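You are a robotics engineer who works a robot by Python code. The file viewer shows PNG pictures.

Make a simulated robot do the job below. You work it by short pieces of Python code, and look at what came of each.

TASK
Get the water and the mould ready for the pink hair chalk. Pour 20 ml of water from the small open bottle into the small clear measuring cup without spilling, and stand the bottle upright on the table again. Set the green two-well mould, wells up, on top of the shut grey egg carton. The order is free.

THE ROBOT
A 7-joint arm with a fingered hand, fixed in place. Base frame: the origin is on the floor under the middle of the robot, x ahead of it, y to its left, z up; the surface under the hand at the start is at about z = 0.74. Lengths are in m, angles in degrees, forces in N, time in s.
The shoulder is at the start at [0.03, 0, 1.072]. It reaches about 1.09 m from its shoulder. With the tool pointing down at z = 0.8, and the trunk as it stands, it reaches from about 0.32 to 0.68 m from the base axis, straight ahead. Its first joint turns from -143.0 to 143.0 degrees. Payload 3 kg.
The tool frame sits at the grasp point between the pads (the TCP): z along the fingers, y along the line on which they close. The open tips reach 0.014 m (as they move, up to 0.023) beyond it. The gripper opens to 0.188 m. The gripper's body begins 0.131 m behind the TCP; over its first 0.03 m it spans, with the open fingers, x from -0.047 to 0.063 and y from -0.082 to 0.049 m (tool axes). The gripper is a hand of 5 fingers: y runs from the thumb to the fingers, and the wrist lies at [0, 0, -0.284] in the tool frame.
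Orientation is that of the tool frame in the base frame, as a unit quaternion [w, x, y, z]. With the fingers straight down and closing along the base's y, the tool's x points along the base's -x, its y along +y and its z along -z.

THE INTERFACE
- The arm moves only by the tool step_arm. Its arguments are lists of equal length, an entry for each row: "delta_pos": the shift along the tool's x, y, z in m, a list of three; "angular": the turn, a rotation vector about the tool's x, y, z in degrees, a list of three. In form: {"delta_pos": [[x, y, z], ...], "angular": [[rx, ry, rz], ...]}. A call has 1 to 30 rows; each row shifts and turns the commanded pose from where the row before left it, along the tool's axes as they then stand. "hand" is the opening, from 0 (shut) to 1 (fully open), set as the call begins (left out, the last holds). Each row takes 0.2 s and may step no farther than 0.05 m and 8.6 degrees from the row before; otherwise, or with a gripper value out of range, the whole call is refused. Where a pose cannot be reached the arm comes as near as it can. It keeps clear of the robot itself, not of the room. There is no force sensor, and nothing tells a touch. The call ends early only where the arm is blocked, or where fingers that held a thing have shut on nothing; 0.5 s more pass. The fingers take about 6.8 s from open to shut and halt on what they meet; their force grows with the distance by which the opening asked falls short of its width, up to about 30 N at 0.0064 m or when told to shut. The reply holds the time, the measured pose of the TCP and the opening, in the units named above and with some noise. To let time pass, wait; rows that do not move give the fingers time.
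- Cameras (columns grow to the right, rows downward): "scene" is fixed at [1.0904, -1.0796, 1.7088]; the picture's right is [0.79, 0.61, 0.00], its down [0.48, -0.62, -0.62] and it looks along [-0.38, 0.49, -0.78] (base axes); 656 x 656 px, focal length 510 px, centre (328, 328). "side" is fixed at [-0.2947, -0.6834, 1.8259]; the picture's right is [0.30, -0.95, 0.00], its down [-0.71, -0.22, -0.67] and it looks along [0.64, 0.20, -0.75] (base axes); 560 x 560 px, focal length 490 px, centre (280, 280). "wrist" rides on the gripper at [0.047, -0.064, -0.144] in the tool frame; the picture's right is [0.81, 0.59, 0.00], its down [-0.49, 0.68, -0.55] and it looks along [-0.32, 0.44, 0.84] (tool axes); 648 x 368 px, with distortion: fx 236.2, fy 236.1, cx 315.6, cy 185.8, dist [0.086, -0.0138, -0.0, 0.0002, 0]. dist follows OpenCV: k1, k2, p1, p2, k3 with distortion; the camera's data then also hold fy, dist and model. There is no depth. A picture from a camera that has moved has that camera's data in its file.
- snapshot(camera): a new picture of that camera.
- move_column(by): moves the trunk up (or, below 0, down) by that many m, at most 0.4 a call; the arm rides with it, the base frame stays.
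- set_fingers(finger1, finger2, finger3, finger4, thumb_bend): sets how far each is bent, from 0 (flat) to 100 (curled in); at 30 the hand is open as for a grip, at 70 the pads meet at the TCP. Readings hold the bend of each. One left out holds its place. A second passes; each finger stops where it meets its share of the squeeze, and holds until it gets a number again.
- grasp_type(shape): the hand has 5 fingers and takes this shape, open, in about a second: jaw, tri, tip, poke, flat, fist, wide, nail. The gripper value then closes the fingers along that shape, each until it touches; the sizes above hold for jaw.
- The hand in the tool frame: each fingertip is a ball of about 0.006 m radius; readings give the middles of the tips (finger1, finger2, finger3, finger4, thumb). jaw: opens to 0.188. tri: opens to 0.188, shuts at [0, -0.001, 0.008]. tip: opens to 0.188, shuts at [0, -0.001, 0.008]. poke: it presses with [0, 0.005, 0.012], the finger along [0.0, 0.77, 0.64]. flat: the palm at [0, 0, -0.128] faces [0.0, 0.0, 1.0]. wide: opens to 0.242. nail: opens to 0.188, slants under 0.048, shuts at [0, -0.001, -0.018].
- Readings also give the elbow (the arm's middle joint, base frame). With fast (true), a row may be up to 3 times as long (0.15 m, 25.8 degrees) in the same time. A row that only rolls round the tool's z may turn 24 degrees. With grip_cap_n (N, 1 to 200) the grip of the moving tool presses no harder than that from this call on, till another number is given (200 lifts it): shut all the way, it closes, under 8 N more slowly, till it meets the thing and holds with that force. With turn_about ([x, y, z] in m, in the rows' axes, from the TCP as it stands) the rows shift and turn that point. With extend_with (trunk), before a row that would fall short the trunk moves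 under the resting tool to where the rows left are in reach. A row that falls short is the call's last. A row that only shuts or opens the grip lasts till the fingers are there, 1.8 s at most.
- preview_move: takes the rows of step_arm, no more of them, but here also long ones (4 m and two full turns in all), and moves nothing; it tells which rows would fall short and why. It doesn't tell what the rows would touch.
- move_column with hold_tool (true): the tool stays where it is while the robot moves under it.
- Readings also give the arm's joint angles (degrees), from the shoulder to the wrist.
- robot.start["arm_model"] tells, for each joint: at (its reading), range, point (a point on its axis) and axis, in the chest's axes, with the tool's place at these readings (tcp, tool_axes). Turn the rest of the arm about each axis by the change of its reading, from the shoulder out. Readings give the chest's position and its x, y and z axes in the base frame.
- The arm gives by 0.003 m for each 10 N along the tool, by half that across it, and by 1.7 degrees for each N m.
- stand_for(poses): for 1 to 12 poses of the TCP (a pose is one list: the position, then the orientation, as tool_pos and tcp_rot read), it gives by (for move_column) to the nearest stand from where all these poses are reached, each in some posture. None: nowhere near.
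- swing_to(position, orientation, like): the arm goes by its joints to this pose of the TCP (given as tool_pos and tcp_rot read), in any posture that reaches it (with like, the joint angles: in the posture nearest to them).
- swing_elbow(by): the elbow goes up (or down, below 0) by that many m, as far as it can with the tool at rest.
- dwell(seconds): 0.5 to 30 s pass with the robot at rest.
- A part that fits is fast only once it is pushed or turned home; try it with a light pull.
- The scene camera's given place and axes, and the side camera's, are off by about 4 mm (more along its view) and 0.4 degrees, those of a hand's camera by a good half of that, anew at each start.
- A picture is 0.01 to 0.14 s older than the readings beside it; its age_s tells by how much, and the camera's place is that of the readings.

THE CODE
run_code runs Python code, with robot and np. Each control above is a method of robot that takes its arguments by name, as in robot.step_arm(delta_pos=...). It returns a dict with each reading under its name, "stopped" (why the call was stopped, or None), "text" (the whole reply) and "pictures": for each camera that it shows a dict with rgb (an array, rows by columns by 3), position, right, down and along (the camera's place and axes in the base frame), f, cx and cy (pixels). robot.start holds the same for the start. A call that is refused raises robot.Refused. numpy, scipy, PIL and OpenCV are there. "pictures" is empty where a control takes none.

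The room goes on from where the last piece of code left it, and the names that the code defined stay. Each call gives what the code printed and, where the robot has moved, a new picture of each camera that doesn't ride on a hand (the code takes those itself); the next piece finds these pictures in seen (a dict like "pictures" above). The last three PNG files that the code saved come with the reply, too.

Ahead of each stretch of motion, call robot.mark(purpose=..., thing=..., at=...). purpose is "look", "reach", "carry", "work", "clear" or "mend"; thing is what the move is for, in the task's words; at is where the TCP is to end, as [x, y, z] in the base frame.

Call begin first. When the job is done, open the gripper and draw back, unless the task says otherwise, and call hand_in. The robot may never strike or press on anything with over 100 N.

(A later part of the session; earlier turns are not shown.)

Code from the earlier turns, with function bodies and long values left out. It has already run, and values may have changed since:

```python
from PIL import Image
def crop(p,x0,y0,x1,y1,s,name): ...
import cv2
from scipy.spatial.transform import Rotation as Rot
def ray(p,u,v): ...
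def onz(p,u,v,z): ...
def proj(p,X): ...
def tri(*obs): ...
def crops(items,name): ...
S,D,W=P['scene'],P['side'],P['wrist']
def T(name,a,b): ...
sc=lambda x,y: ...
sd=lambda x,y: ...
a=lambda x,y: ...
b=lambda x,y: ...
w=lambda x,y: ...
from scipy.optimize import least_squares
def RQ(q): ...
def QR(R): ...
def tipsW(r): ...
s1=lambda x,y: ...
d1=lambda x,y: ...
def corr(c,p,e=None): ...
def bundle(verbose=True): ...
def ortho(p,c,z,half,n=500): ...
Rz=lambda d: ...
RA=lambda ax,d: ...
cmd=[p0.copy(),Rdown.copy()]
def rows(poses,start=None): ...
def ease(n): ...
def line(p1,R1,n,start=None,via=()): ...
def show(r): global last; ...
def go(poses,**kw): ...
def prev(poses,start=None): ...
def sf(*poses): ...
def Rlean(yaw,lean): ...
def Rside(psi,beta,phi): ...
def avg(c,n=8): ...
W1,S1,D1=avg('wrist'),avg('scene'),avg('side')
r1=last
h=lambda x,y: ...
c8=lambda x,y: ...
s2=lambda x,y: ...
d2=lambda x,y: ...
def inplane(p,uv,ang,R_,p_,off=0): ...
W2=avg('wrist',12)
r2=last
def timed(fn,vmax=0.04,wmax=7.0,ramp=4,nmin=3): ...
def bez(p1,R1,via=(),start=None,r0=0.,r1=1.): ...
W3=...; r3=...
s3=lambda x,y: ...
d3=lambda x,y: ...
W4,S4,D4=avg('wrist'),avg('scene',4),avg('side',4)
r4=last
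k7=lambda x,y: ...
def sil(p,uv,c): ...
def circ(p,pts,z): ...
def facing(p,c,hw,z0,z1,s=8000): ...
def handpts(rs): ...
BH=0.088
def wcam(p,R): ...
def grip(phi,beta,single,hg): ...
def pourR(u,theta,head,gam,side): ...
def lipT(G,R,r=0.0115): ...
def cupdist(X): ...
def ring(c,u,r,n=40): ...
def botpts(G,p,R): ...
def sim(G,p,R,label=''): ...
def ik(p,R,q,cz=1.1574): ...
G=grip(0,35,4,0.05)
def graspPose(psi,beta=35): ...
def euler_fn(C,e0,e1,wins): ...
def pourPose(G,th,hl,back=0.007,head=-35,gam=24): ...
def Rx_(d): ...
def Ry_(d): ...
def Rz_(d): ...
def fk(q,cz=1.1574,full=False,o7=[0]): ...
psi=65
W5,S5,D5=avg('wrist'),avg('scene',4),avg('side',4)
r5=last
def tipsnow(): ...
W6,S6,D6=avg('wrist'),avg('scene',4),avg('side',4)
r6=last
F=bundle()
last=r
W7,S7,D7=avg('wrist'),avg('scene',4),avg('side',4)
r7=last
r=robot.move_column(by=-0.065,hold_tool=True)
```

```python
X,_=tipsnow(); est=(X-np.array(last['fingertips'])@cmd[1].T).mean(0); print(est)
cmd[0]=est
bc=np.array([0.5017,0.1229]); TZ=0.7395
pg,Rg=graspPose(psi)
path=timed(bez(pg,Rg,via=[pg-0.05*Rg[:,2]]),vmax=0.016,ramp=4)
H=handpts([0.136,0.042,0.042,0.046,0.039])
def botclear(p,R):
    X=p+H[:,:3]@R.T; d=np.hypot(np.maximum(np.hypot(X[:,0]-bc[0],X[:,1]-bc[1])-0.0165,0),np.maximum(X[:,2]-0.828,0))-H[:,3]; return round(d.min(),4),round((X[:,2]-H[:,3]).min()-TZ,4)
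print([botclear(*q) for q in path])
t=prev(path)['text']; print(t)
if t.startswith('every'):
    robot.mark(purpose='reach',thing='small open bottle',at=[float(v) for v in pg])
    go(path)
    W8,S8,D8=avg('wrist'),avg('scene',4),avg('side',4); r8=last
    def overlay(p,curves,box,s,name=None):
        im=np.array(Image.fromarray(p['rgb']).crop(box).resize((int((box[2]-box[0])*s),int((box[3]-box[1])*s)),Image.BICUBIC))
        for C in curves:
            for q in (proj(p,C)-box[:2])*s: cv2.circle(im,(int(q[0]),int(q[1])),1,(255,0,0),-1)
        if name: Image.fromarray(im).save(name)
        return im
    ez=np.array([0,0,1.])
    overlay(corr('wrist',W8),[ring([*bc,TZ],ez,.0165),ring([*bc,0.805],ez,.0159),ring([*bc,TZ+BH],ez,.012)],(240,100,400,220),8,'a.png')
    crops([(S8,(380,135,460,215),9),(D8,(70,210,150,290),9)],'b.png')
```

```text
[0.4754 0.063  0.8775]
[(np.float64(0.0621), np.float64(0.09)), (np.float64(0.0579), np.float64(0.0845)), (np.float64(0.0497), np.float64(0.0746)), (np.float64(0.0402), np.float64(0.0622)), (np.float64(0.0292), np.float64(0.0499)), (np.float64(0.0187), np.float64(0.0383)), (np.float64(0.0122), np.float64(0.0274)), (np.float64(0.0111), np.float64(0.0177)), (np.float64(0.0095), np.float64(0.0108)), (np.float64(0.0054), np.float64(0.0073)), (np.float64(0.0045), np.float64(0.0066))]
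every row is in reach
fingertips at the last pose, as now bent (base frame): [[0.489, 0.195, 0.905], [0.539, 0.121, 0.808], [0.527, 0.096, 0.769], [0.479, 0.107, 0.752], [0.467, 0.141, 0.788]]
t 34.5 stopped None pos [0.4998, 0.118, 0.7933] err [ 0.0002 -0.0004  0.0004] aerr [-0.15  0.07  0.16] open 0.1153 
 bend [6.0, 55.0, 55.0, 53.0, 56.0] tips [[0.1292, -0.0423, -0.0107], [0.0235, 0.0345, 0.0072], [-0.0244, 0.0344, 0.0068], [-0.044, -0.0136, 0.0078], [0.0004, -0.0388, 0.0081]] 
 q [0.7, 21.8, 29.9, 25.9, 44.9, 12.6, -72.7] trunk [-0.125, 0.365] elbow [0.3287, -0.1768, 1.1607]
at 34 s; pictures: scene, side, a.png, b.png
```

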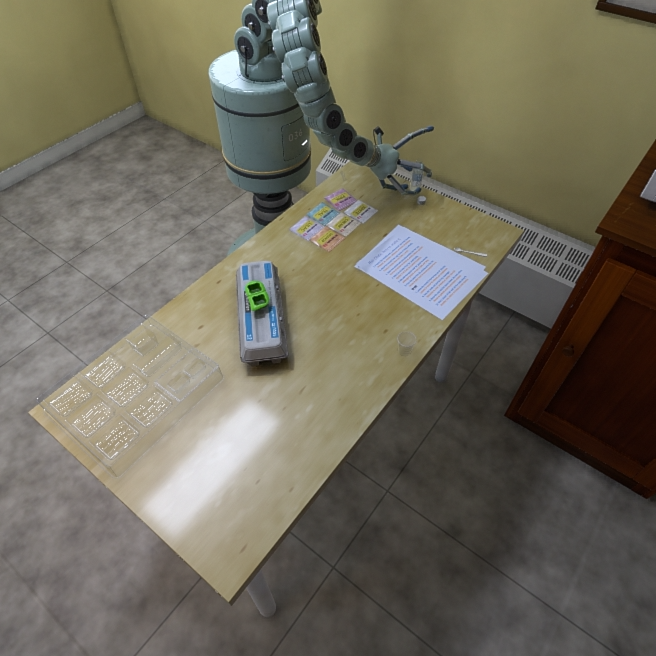

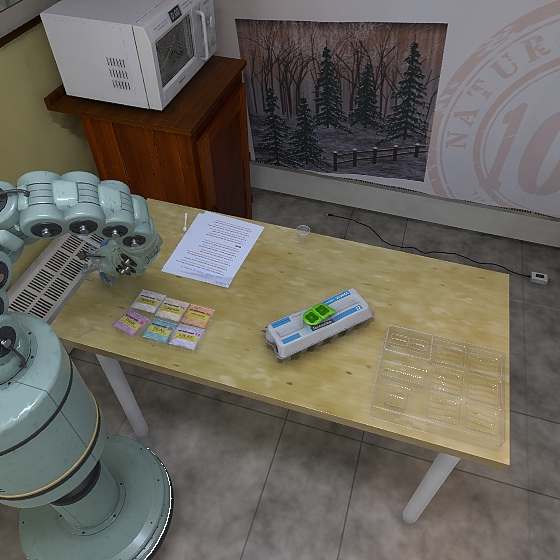

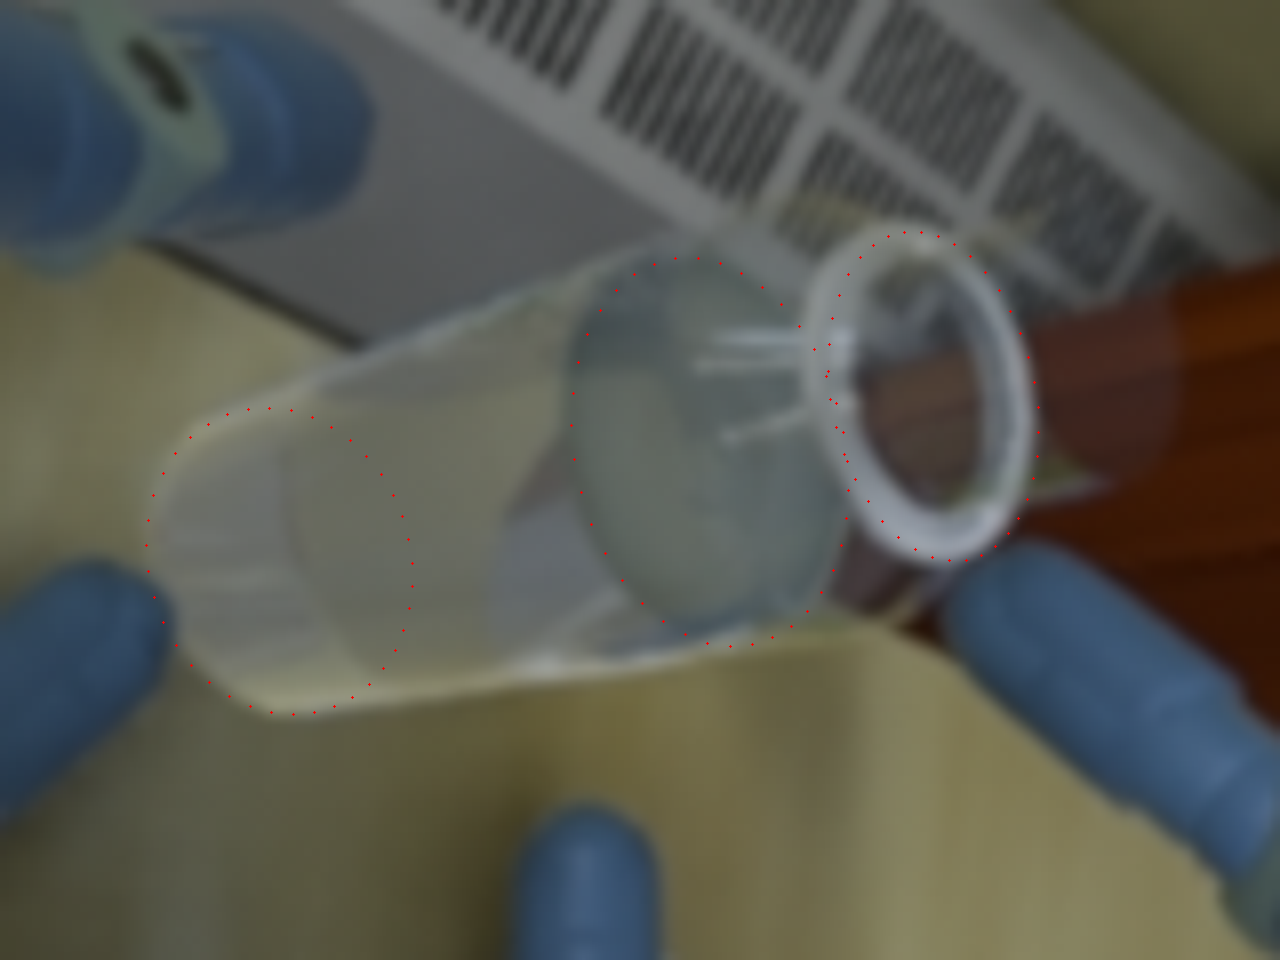

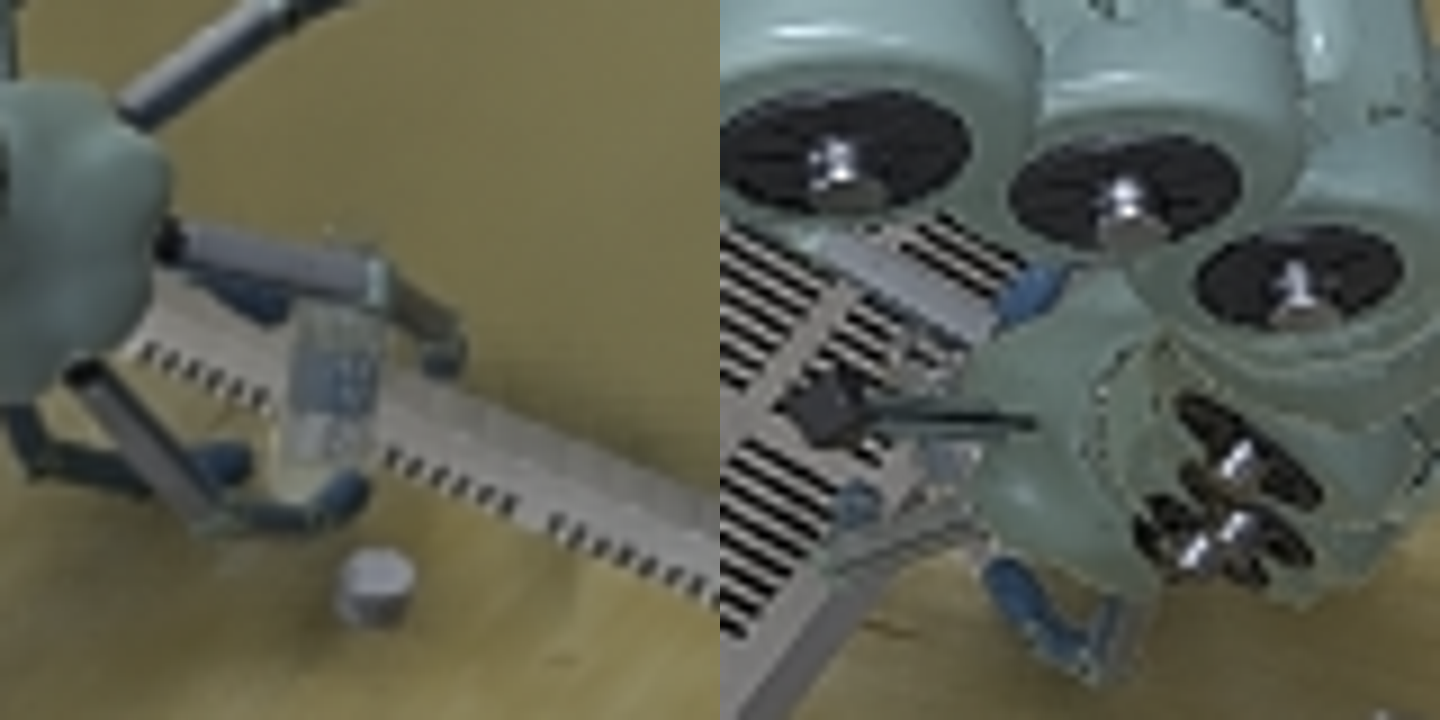

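```python
W8=avg('wrist',20); W8c=corr('wrist',W8); W1c=corr('wrist',W1); W7c=corr('wrist',W7); Sc=corr('scene',S5); Dc=corr('side',D)
def enh(im,g=2.2):
    m=cv2.GaussianBlur(im.astype(np.float32),(0,0),40); return np.clip(120+(im-m)*g+(m-120)*0.6,0,255).astype(np.uint8)
Image.fromarray(np.hstack([enh(facing(p,bc,0.02,0.80,0.865,9000)) for p in (W8c,W1c,W7c,Sc)])).save('a.png')
c8b=lambda x,y:(240+x/8,100+y/8)
pts=[c8b(*q) for q in [(1182,350),(1172,425),(1135,472),(1090,492),(1165,290)]]
for z in (0.836,0.838,0.84,0.842,0.844): print(z,[round(float(np.linalg.norm(onz(W8c,*q,z)[:2]-bc)),4) for q in pts])
Image.fromarray(enh(overlay(W8c,[ring([*bc,0.841],ez,.0095)],(325,105,400,180),14))).save('b.png')
```

```text
0.836 [0.0189, 0.0166, 0.0127, 0.0096, 0.0186]
0.838 [0.0154, 0.0135, 0.0104, 0.0088, 0.0152]
0.84 [0.012, 0.0104, 0.0087, 0.0091, 0.0118]
0.842 [0.0085, 0.0078, 0.0081, 0.0104, 0.0085]
0.844 [0.005, 0.0059, 0.0087, 0.0123, 0.0054]
at 34 s; pictures: a.png, b.png
```

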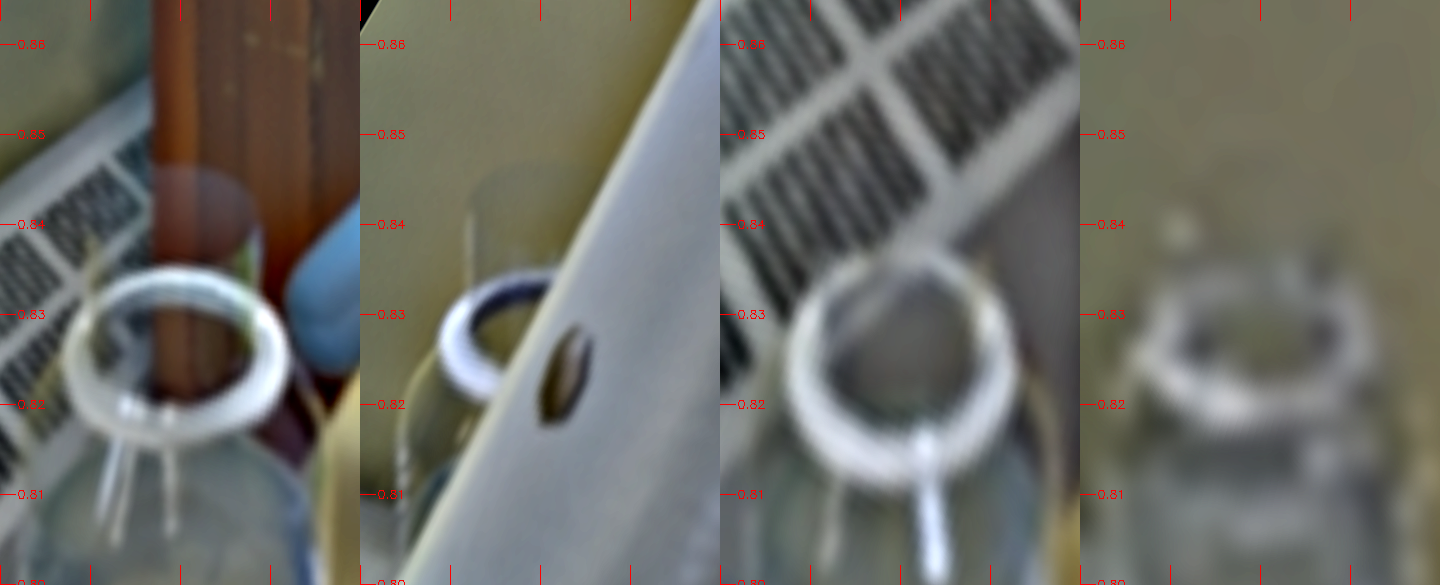

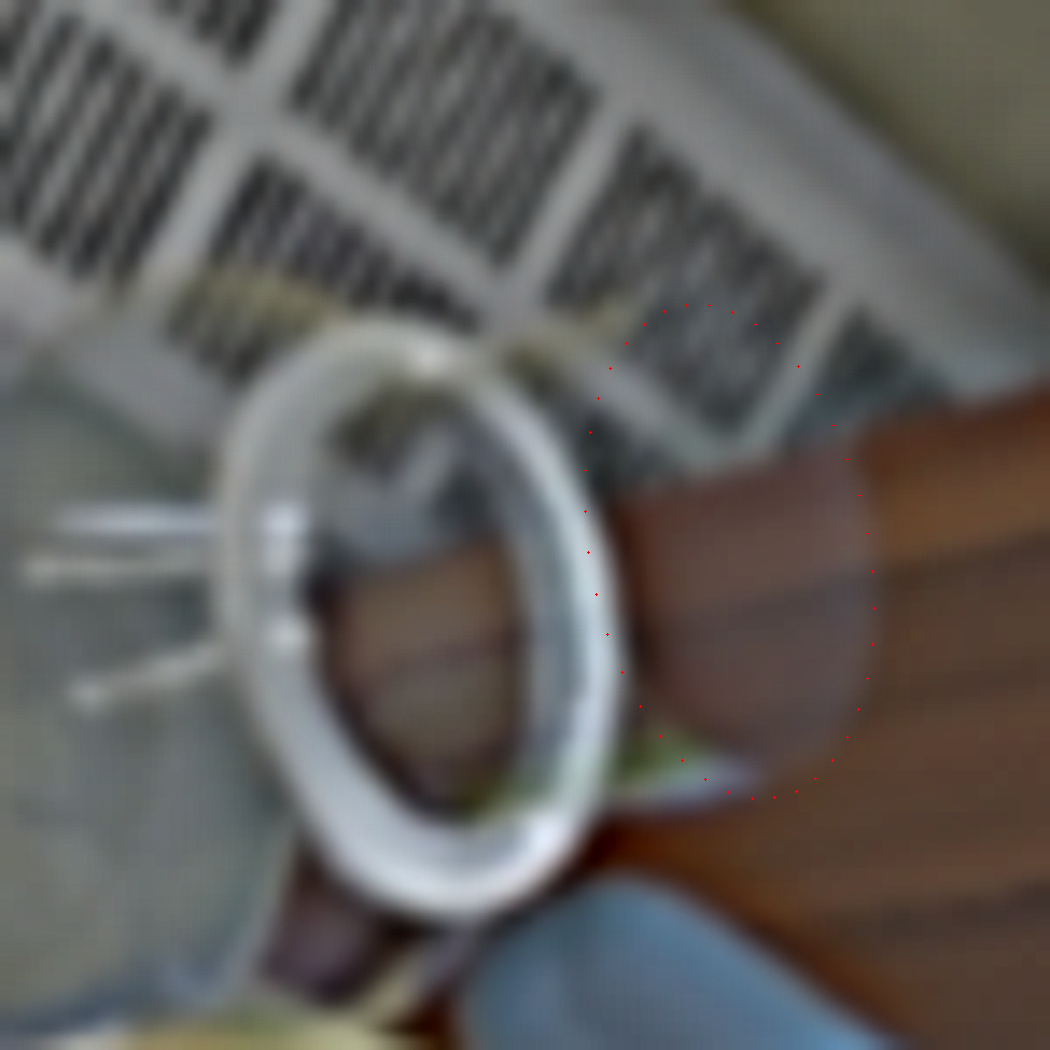

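```python
BH=0.1018
r=robot.set_fingers(finger2=65,finger3=65,thumb_bend=66); show(r)
r=robot.dwell(seconds=1.5); show(r)
W9,S9,D9=avg('wrist',10),avg('scene',4),avg('side',4); r9=last
overlay(corr('wrist',W9),[ring([*bc,TZ],ez,.0165),ring([*bc,0.805],ez,.0159),ring([*bc,TZ+0.088],ez,.012),ring([*bc,TZ+BH],ez,.0092)],(240,100,400,220),8,'a.png')
crops([(S9,(380,135,460,215),9),(D9,(70,210,150,290),9)],'b.png')
```

```text
t 35.7 stopped None pos [0.4996, 0.1181, 0.7935] err [-0.     -0.0003  0.0006] aerr [-0.15  0.07  0.16] open 0.1169 
 bend [6.0, 61.0, 60.0, 53.0, 64.0] tips [[0.1292, -0.0423, -0.0107], [0.016, 0.0221, 0.0087], [-0.017, 0.023, 0.0083], [-0.044, -0.0136, 0.0078], [0.0005, -0.0223, 0.0079]] 
 q [0.7, 21.8, 29.9, 26.0, 44.9, 12.6, -72.7] trunk [-0.125, 0.365] elbow [0.3287, -0.1768, 1.1607]
t 37.3 stopped None pos [0.4996, 0.1179, 0.7936] err [-0.     -0.0005  0.0007] aerr [-0.09 -0.01  0.13] open 0.117 
 bend [6.0, 61.0, 61.0, 53.0, 66.0] tips [[0.1292, -0.0423, -0.0107], [0.0151, 0.022, 0.0096], [-0.0158, 0.0216, 0.0088], [-0.044, -0.0136, 0.0078], [0.0008, -0.0191, 0.0071]] 
 q [0.7, 21.8, 29.9, 26.0, 44.9, 12.6, -72.7] trunk [-0.125, 0.365] elbow [0.3299, -0.1771, 1.1647]
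at 37 s; pictures: scene, side, a.png, b.png
```

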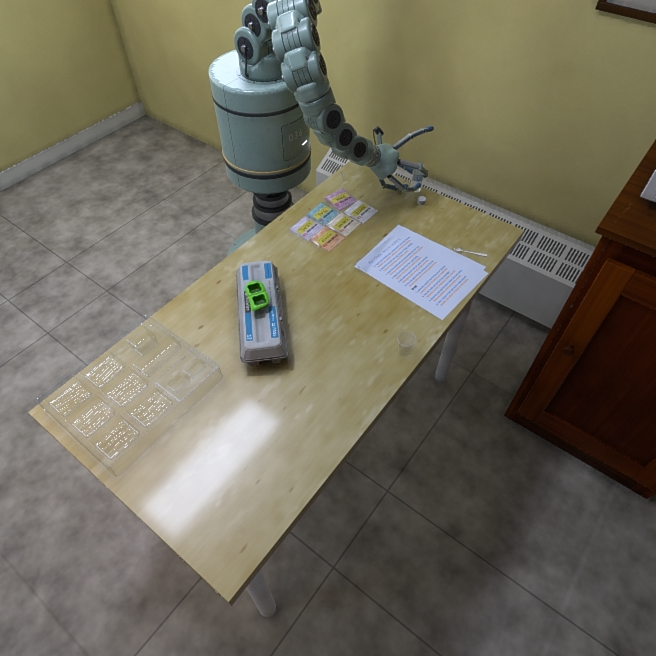

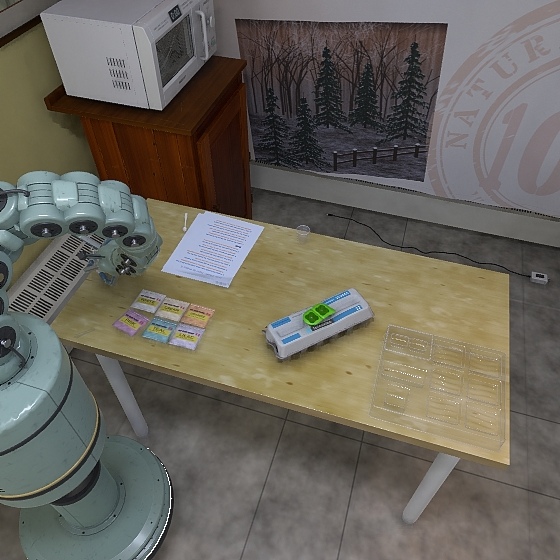

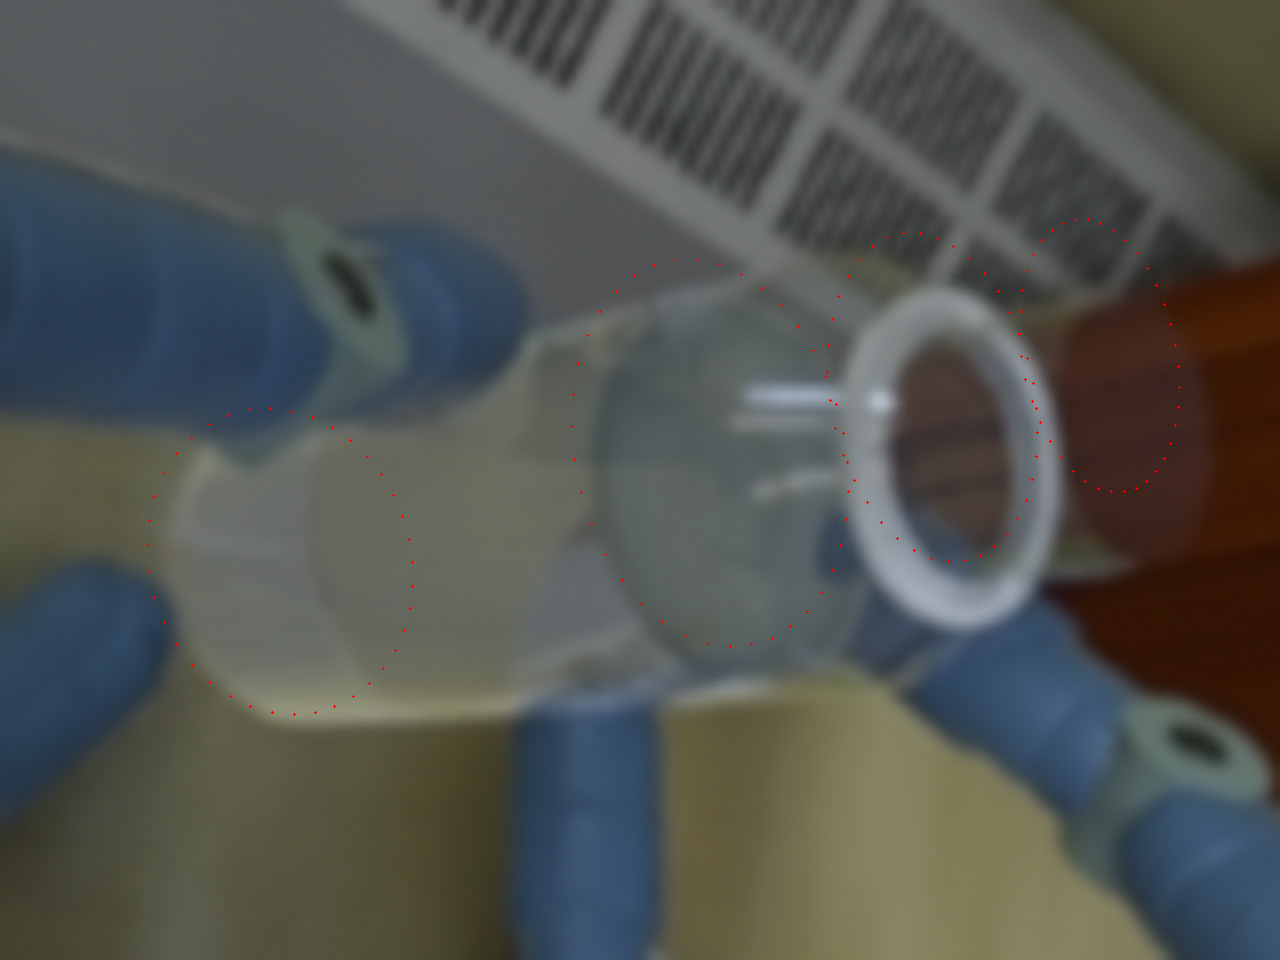

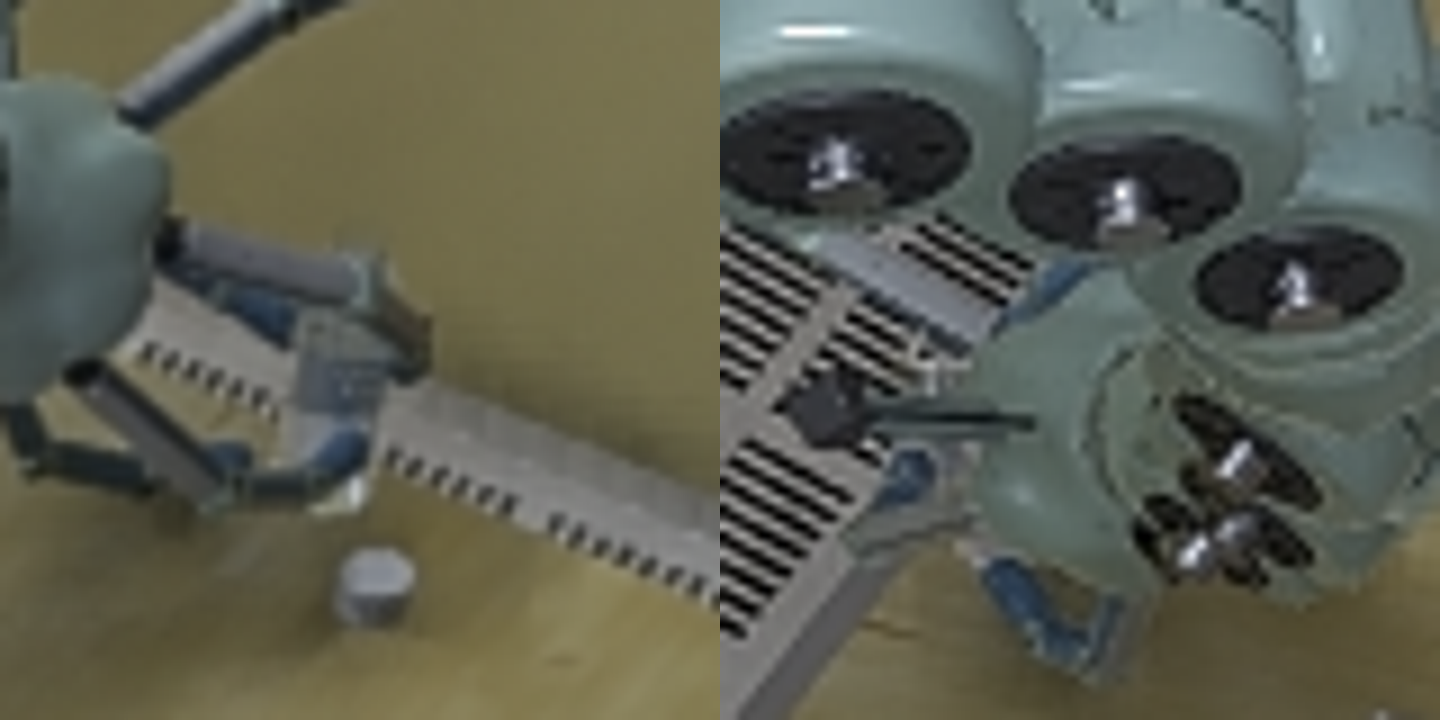

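```python
camR=RQ(r1['tcp_rot']).T@np.stack([W1c['right'],W1c['down'],W1c['along']],1)
Ms=[];ps_=[]
for Wx,rx in ((W1,r1),(W2,r2),(W3,r3),(W4,r4),(W5,r5),(W6,r6),(W7,r7),(W8,r8),(W9,r9)):
    c_=corr('wrist',Wx); R_=RQ(rx['tcp_rot']); Ms.append(R_.T@np.stack([c_['right'],c_['down'],c_['along']],1)); ps_.append(R_.T@(c_['position']-np.array(rx['tool_pos'])))
camR=Rot.from_matrix(np.array(Ms)).mean().as_matrix(); camp=np.mean(ps_,0); print(camp,np.std(ps_,0))
def toolcam(Wx):
    q=dict(Wx); q['position']=camp; q['right'],q['down'],q['along']=camR.T; return q
def toolpose(Wx):
    c_=corr('wrist',Wx); R=Rot.from_matrix(np.stack([c_['right'],c_['down'],c_['along']],1)@camR.T).as_matrix(); return c_['position']-R@camp,R
G0=dict(G)
def fitbottle(Wx,ringc,ringlen,edges,basepts,lippts,Gp,sp=0.002):
    c=toolcam(Wx); e1=np.array([0,1.,0]); e2=np.cross(Gp['u'],e1)
    def mk(x):
        u=Gp['u']+x[3]*e1+x[4]*e2; u/=np.linalg.norm(u); return dict(u=u,base=Gp['base']+0.05*Gp['u']+x[:3]-0.05*u,rs=[0.136,0.0267,0.0267,0.046,0.019])
    def rad(g,uv,hh):
        o,d=ray(c,*uv); C=g['base']+hh*g['u']; X=o+d*((C-o)@g['u'])/(d@g['u']); return np.linalg.norm(X-C)
    def f(x):
        g=mk(x); r=list((proj(c,g['base']+0.0868*g['u'])[0]-ringc)/0.3)
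        for uv in edges:
            o,d=ray(c,*uv); n=np.cross(d,g['u']); r.append((abs((g['base']-o)@n)/np.linalg.norm(n)-0.0166)/0.0003)
        r+=[(rad(g,uv,0.0)-0.0165)/0.0006 for uv in basepts]+[(rad(g,uv,BH)-0.0093)/0.0005 for uv in lippts]
        return np.r_[r,x[:3]/sp,x[3:]/0.06]
    s=least_squares(f,np.zeros(5),x_scale=[.001]*3+[.02]*2); g=mk(s.x); print('shift',s.x[:3],'tilt',np.degrees(s.x[3:]),'res',s.fun.round(1)); return g
L=lambda *q:[c8b(*a_) for a_ in q]
G8=fitbottle(W8,c8b(920,395),0,L((350,358),(620,250),(400,708),(840,628)),L((142,550),(175,445),(240,705)),L((1182,350),(1172,425),(1135,472)),G0)
G9=fitbottle(W9,c8b(951,458),0,L((540,337),(730,282),(400,725),(840,685)),L((168,550),(195,465),(260,718)),L((1212,440),(1200,510),(1160,555),(1185,340)),G0)
def botcurves(g): return [ring(g['base']+hh*g['u'],g['u'],r) for hh,r in ((0,.0165),(0.0655,.0159),(0.088,.012),(BH,.0092))]
overlay(toolcam(W9),botcurves(G9),(240,100,400,220),8,'a.png')
def lipT(G,R,r=0.0088):
    U=R@G['u']; dn=-(np.array([0,0,1.])-U[2]*U); dn/=np.linalg.norm(dn); return G['base']+BH*G['u']+r*(R.T@dn)
def botpts(G,p,R): return [ring(p+R@(G['base']+hh*G['u']),R@G['u'],r) for hh,r in [(0,.0165),(0.02,.0165),(0.04,.0165),(0.06,.0165),(0.07,.0165),(0.074,.0165),(0.0775,.0165),(0.082,0.014),(0.088,.012),(0.095,.0093),(BH,.0093)]]
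hs=np.linspace(0.001,BH,600); rin=np.interp(hs,[0,0.0775,0.0885,BH],[0.0158,0.0158,0.0086,0.0086])
def vol(th):
    x=-0.0086+(BH-hs)/np.tan(np.radians(th)); t=np.clip(x/rin,-1,1); return np.sum(rin**2*(np.arcsin(t)+t*np.sqrt(1-t*t)+np.pi/2))*(hs[1]-hs[0])*1e6
print([(t,round(vol(t),1)) for t in range(66,88,2)],np.pi*0.0158**2*0.0645*1e6)
ims=[]
for th,hl in ((50,0.10),(50,0.05),(68,0.024),(82,0.012)):
    p,R=pourPose(G9,th,hl,head=-32,gam=27); im,*cl=sim(G9,p,R,str(th)); ims.append(im)
    print(th,hl,p,np.round(cl,4),round(np.vstack(botpts(G9,p,R))[:,2].min()-TZ,4),[(lambda z:(z[0].round(1),round(z[1],1)))(ik(p,R,np.array([30,30,0,5,20,5,0.]),cz)) for cz in (1.1024,1.0524)])
Image.fromarray(np.vstack([np.hstack(ims[i:i+2]) for i in (0,2)])).save('b.png')
```

```text
[ 0.0463 -0.0611 -0.1423] [0.0009 0.0007 0.0008]
shift [ 0.0013 -0.0014 -0.0016] tilt [-0.6323 -0.3178] res [-0.1 -1.9  1.3  1.2  1.9 -2.1 -0.6  0.1 -0.3  0.8 -0.3 -0.7  0.7 -0.7 -0.8 -0.2 -0.1]
shift [ 0.0011  0.0031 -0.0013] tilt [ 1.1549 -1.4935] res [ 0.4 -1.   0.6 -0.2  0.7 -1.7 -0.5  0.3 -0.1  0.8  0.3 -0.3 -0.1  0.5  1.6 -0.7  0.3 -0.4]
[(66, np.float64(59.0)), (68, np.float64(57.5)), (70, np.float64(55.6)), (72, np.float64(53.4)), (74, np.float64(50.6)), (76, np.float64(46.9)), (78, np.float64(42.3)), (80, np.float64(37.1)), (82, np.float64(31.7)), (84, np.float64(26.2)), (86, np.float64(20.8))] 50.58523375771907
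50 0.1 [ 0.7942 -0.4676  0.858 ] [0.0459 0.078  0.0592] 0.0745 [(array([34.8, 31.6, -2.5,  6.8, 23.3, -1.8,  7.3]), np.float64(0.0)), (array([34.3, 28.8, -2.2,  8.7, 23.9, -1.5,  7.3]), np.float64(0.0))]
50 0.05 [ 0.7942 -0.4676  0.808 ] [0.0015 0.028  0.0208] 0.0245 [(array([32.3, 35.3, -0.8,  3.5, 24.3, -1. ,  5.8]), np.float64(0.0)), (array([34.8, 31.6, -2.5,  6.8, 23.3, -1.8,  7.3]), np.float64(0.0))]
68 0.024 [ 0.7976 -0.4749  0.7973] [0.018  0.0187 0.0088] 0.0245 [(array([30.7, 37. ,  0.7,  1.1,  4.5,  0.6,  3. ]), np.float64(3.6)), (array([31.6, 33.2, -0. ,  4.8, 13.2, -0.5, -6.1]), np.float64(0.0))]
82 0.012 [ 0.8035 -0.4769  0.7984] [ 0.0263 -0.0035  0.0053] 0.036 [(array([31.2, 37. ,  0.2,  0.9, -6.4,  0.8, -5.2]), np.float64(8.7)), (array([ 30. ,  34.1,   1. ,   3.1,   3.9,   0.8, -15.5]), np.float64(0.0))]
at 37 s; pictures: a.png, b.png
```

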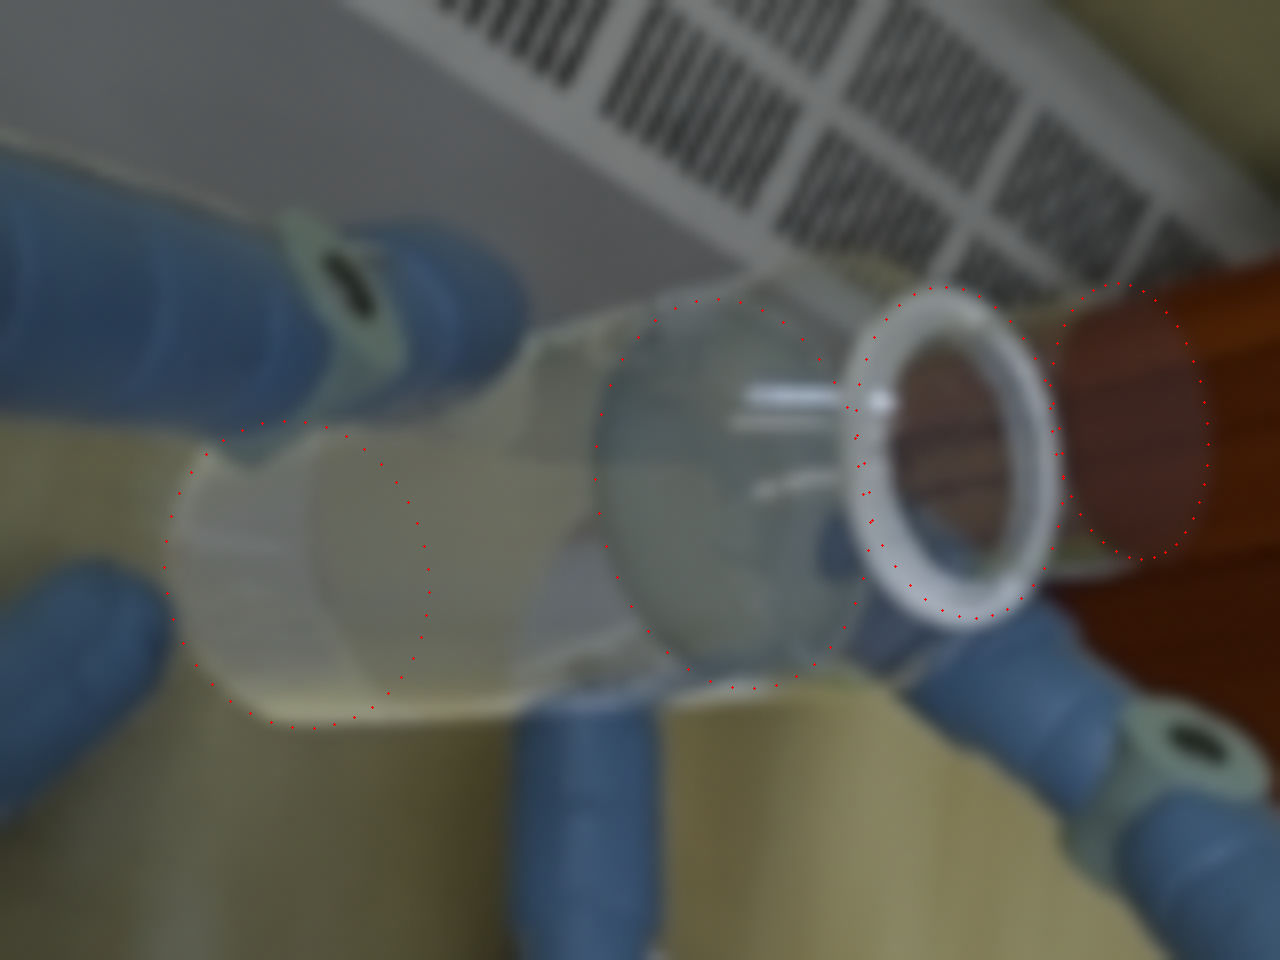

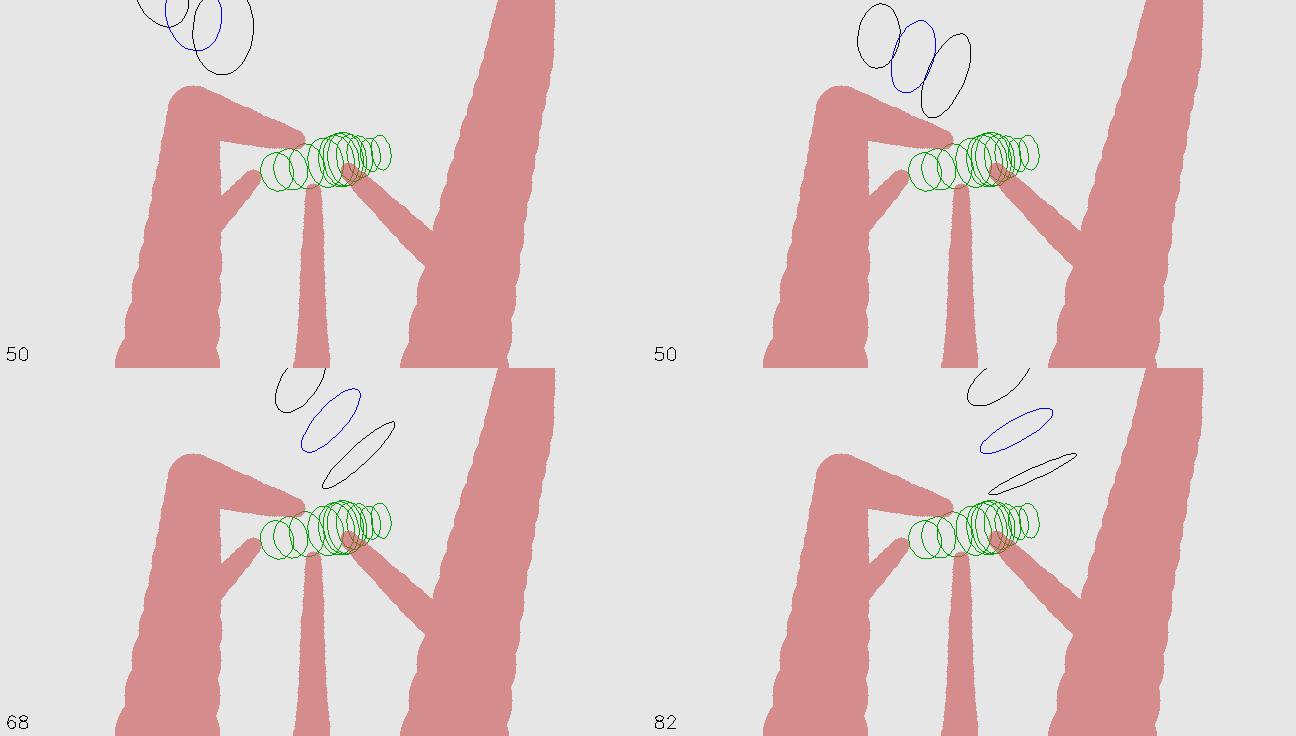

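```python
def clear(G,p,R):
    H=handpts(G['rs']); X=p+H[:,:3]@R.T; dc=cupdist(X)-H[:,3]; dt=X[:,2]-H[:,3]-TZ
    return np.round(1000*np.array([dc[H[:,4]==0].min(),dt[H[:,4]==0].min(),dc[H[:,4]==4].min(),dt[H[:,4]==4].min(),cupdist(np.vstack(botpts(G,p,R))).min()]))
ims=[]
for gam in (20,24,27):
  for r1_ in (0.136,0.115,0.10,0.09):
    Gx=dict(G9); Gx['rs']=[r1_]+list(G9['rs'][1:]); o=[]
    for th,hl in ((72,0.022),(82,0.016),(86,0.016)):
        p,R=pourPose(Gx,th,hl,head=-32,gam=gam); o.append(clear(Gx,p,R))
        if gam==24 and th==82: ims.append(sim(Gx,p,R,str(r1_))[0])
    z=ik(p,R,np.array([30,30,0,5,20,5,0.]),1.0524)
    print(gam,r1_,*o,z[0].round(1),round(z[1],1))
Image.fromarray(np.vstack([np.hstack(ims[i:i+2]) for i in (0,2)])).save('b.png')
```

```text
20 0.136 [30. 30. 18.  9.  9.] [25.  6. 24. 13.  9.] [25. -0. 26. 17. 10.] [ 31.6  33.9  -0.1   5.3   2.7  -4.3 -14.1] 0.0
20 0.115 [21. 30. 18.  9.  9.] [16. 10. 24. 13.  9.] [15.  5. 26. 17. 10.] [ 31.6  33.9  -0.1   5.3   2.7  -4.3 -14.1] 0.0
20 0.1 [14. 31. 18.  9.  9.] [10. 14. 24. 13.  9.] [ 8. 10. 26. 17. 10.] [ 31.6  33.9  -0.1   5.3   2.7  -4.3 -14.1] 0.0
20 0.09 [ 8. 33. 18.  9.  9.] [ 4. 18. 24. 13.  9.] [ 1. 15. 26. 17. 10.] [ 31.6  33.9  -0.1   5.3   2.7  -4.3 -14.1] 0.0
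24 0.136 [30. 26. 19. 15.  9.] [26.  3. 26. 19.  9.] [25. -4. 27. 24. 10.] [ 30.4  33.6   0.6   4.4   2.4  -1.5 -17. ] 0.0
24 0.115 [20. 26. 19. 15.  9.] [16.  7. 26. 19.  9.] [15.  2. 27. 24. 10.] [ 30.4  33.6   0.6   4.4   2.4  -1.5 -17. ] 0.0
24 0.1 [14. 27. 19. 15.  9.] [10. 11. 26. 19.  9.] [ 7.  7. 27. 24. 10.] [ 30.4  33.6   0.6   4.4   2.4  -1.5 -17. ] 0.0
24 0.09 [ 7. 29. 19. 15.  9.] [ 2. 15. 26. 19.  9.] [-0. 12. 27. 24. 10.] [ 30.4  33.6   0.6   4.4   2.4  -1.5 -17. ] 0.0
27 0.136 [30. 24. 21. 20.  9.] [26.  1. 26. 25.  9.] [25. -6. 28. 30. 10.] [ 29.8  33.8   1.    3.1   1.1   1.1 -18.3] 0.0
27 0.115 [20. 23. 21. 20.  9.] [16.  4. 26. 25.  9.] [15. -0. 28. 30. 10.] [ 29.8  33.8   1.    3.1   1.1   1.1 -18.3] 0.0
27 0.1 [13. 24. 21. 20.  9.] [ 9.  8. 26. 25.  9.] [ 6.  5. 28. 30. 10.] [ 29.8  33.8   1.    3.1   1.1   1.1 -18.3] 0.0
27 0.09 [ 5. 27. 21. 20.  9.] [ 1. 13. 26. 25.  9.] [-2. 10. 28. 30. 10.] [ 29.8  33.8   1.    3.1   1.1   1.1 -18.3] 0.0
at 37 s; pictures: b.png
```

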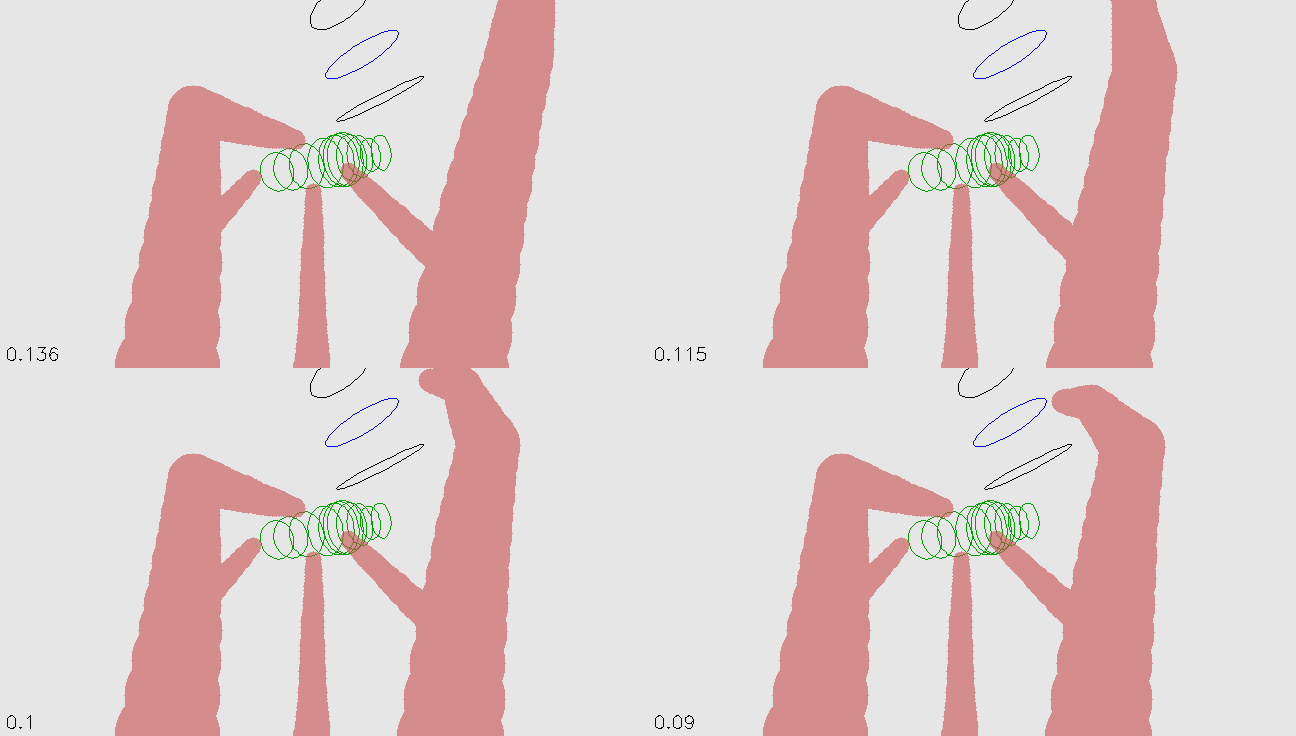

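```python
G9['rs'][0]=0.11
def PP(G,th,hl,back=0.006): return pourPose(G,th,hl,back=back,head=-32,gam=float(np.interp(th,[50,70,84],[27,24,20])))
for th,hl in ((55,0.11),(55,0.08),(55,0.055),(62,0.04),(68,0.028),(74,0.021),(82,0.019),(86,0.019)):
    p,R=PP(G9,th,hl); print(th,hl,p,clear(G9,p,R))
pA,RA_=PP(G9,55,0.11)
def eul(R):
    z=R[:,2]; ps=np.degrees(np.arctan2(z[1],z[0])); be=np.degrees(np.arcsin(-z[2])); t=R.T@ez; return ps,be,np.degrees(np.arctan2(t[1],t[0]))
print(eul(RA_))
pl=pg+[0,0,0.015]
fnc=euler_fn([pl,pl+[0.0,-0.01,0.09],[0.70,-0.10,0.91],[0.77,-0.38,0.90],pA],(psi,35,0),eul(RA_),[(0.08,0.95),(0.4,1),(0.55,1)])
carry=timed(fnc,vmax=0.03,wmax=5,ramp=6)
print(len(carry))
q=np.array(last['joint angles'])
for p,R in carry[::2]:
    q,e=ik(p,R,q,1.1024); H=handpts(G9['rs']); X=p+H[:,:3]@R.T
    print(p,round(np.degrees(np.arccos((R@G9['u'])[2]))),q.round(0),round(e,1),round(min(cupdist(X).min(),cupdist(np.vstack(botpts(G9,p,R))).min()),3))
print(prev([(pl,Rg)]+carry[1::2]+[carry[-1]])['text'])
```

```text
55 0.11 [ 0.7951 -0.4691  0.8719] [ 99. 135.  58.  97.  73.]
55 0.08 [ 0.7951 -0.4691  0.8419] [ 73. 105.  29.  67.  48.]
55 0.055 [ 0.7951 -0.4691  0.8169] [53. 80.  8. 42. 28.]
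62 0.04 [ 0.7966 -0.472   0.8078] [35. 56. 10. 28. 20.]
68 0.028 [ 0.7981 -0.4739  0.801 ] [24. 37. 15. 19. 12.]
74 0.021 [ 0.8    -0.4751  0.7994] [18. 24. 20. 14.  8.]
82 0.019 [ 0.8026 -0.4757  0.8047] [15. 14. 23. 17. 10.]
86 0.019 [ 0.8039 -0.4756  0.8084] [13. 10. 25. 20. 12.]
(np.float64(-31.999999999999993), np.float64(26.24999999999998), np.float64(65.92288393727931))
31
[0.4996 0.1183 0.8093] 2 [  3.  21.  29.  27.  45.  12. -72.] 0.0 0.507
[0.5038 0.1116 0.8283] 2 [  6.  20.  27.  27.  45.  12. -69.] 0.0 0.5
[0.5265 0.0821 0.8554] 2 [ 10.  18.  26.  28.  47.  11. -66.] 0.0 0.471
[0.5591 0.0377 0.8735] 2 [ 12.  17.  26.  28.  51.  10. -64.] 0.0 0.428
[ 0.5914 -0.0098  0.8842] 2 [ 13.  17.  28.  27.  56.   9. -63.] 0.0 0.386
[ 0.6221 -0.059   0.8908] 2 [ 12.  17.  29.  26.  62.   8. -63.] 0.0 0.344
[ 0.6512 -0.1095  0.8948] 3 [  9.  17.  31.  25.  69.   8. -64.] 0.0 0.305
[ 0.6784 -0.1612  0.8968] 3 [  5.  17.  33.  23.  77.   7. -65.] 0.0 0.251
[ 0.7037 -0.2138  0.8971] 6 [ -1.  18.  34.  20.  85.   7. -69.] 0.0 0.191
[ 0.7271 -0.2672  0.8958] 13 [ -6.  20.  34.  17.  92.   7. -74.] 0.0 0.132
[ 0.7463 -0.3159  0.8933] 22 [ -9.  23.  33.  15.  99.   7. -76.] 0.0 0.088
[ 0.7619 -0.3595  0.8899] 31 [-10.  26.  30.  12. 104.   7. -77.] 0.0 0.061
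[ 0.7753 -0.4005  0.8853] 40 [ -7.  29.  26.   9. 106.   5. -77.] 0.0 0.052
[ 0.7865 -0.4385  0.8793] 49 [  0.  31.  20.   7. 105.   3. -76.] 0.0 0.057
[ 0.7933 -0.4628  0.8738] 54 [ 10.  32.  15.   5. 101.   2. -75.] 0.0 0.068
[ 0.7951 -0.4691  0.8719] 55 [ 13.  32.  13.   5.  98.   2. -74.] 0.0 0.066
every row is in reach
fingertips at the last pose, as now bent (base frame): [[0.864, -0.353, 0.89], [0.814, -0.475, 0.891], [0.795, -0.496, 0.88], [0.772, -0.495, 0.841], [0.799, -0.463, 0.853]]
at 37 s; pictures: scene, side
```

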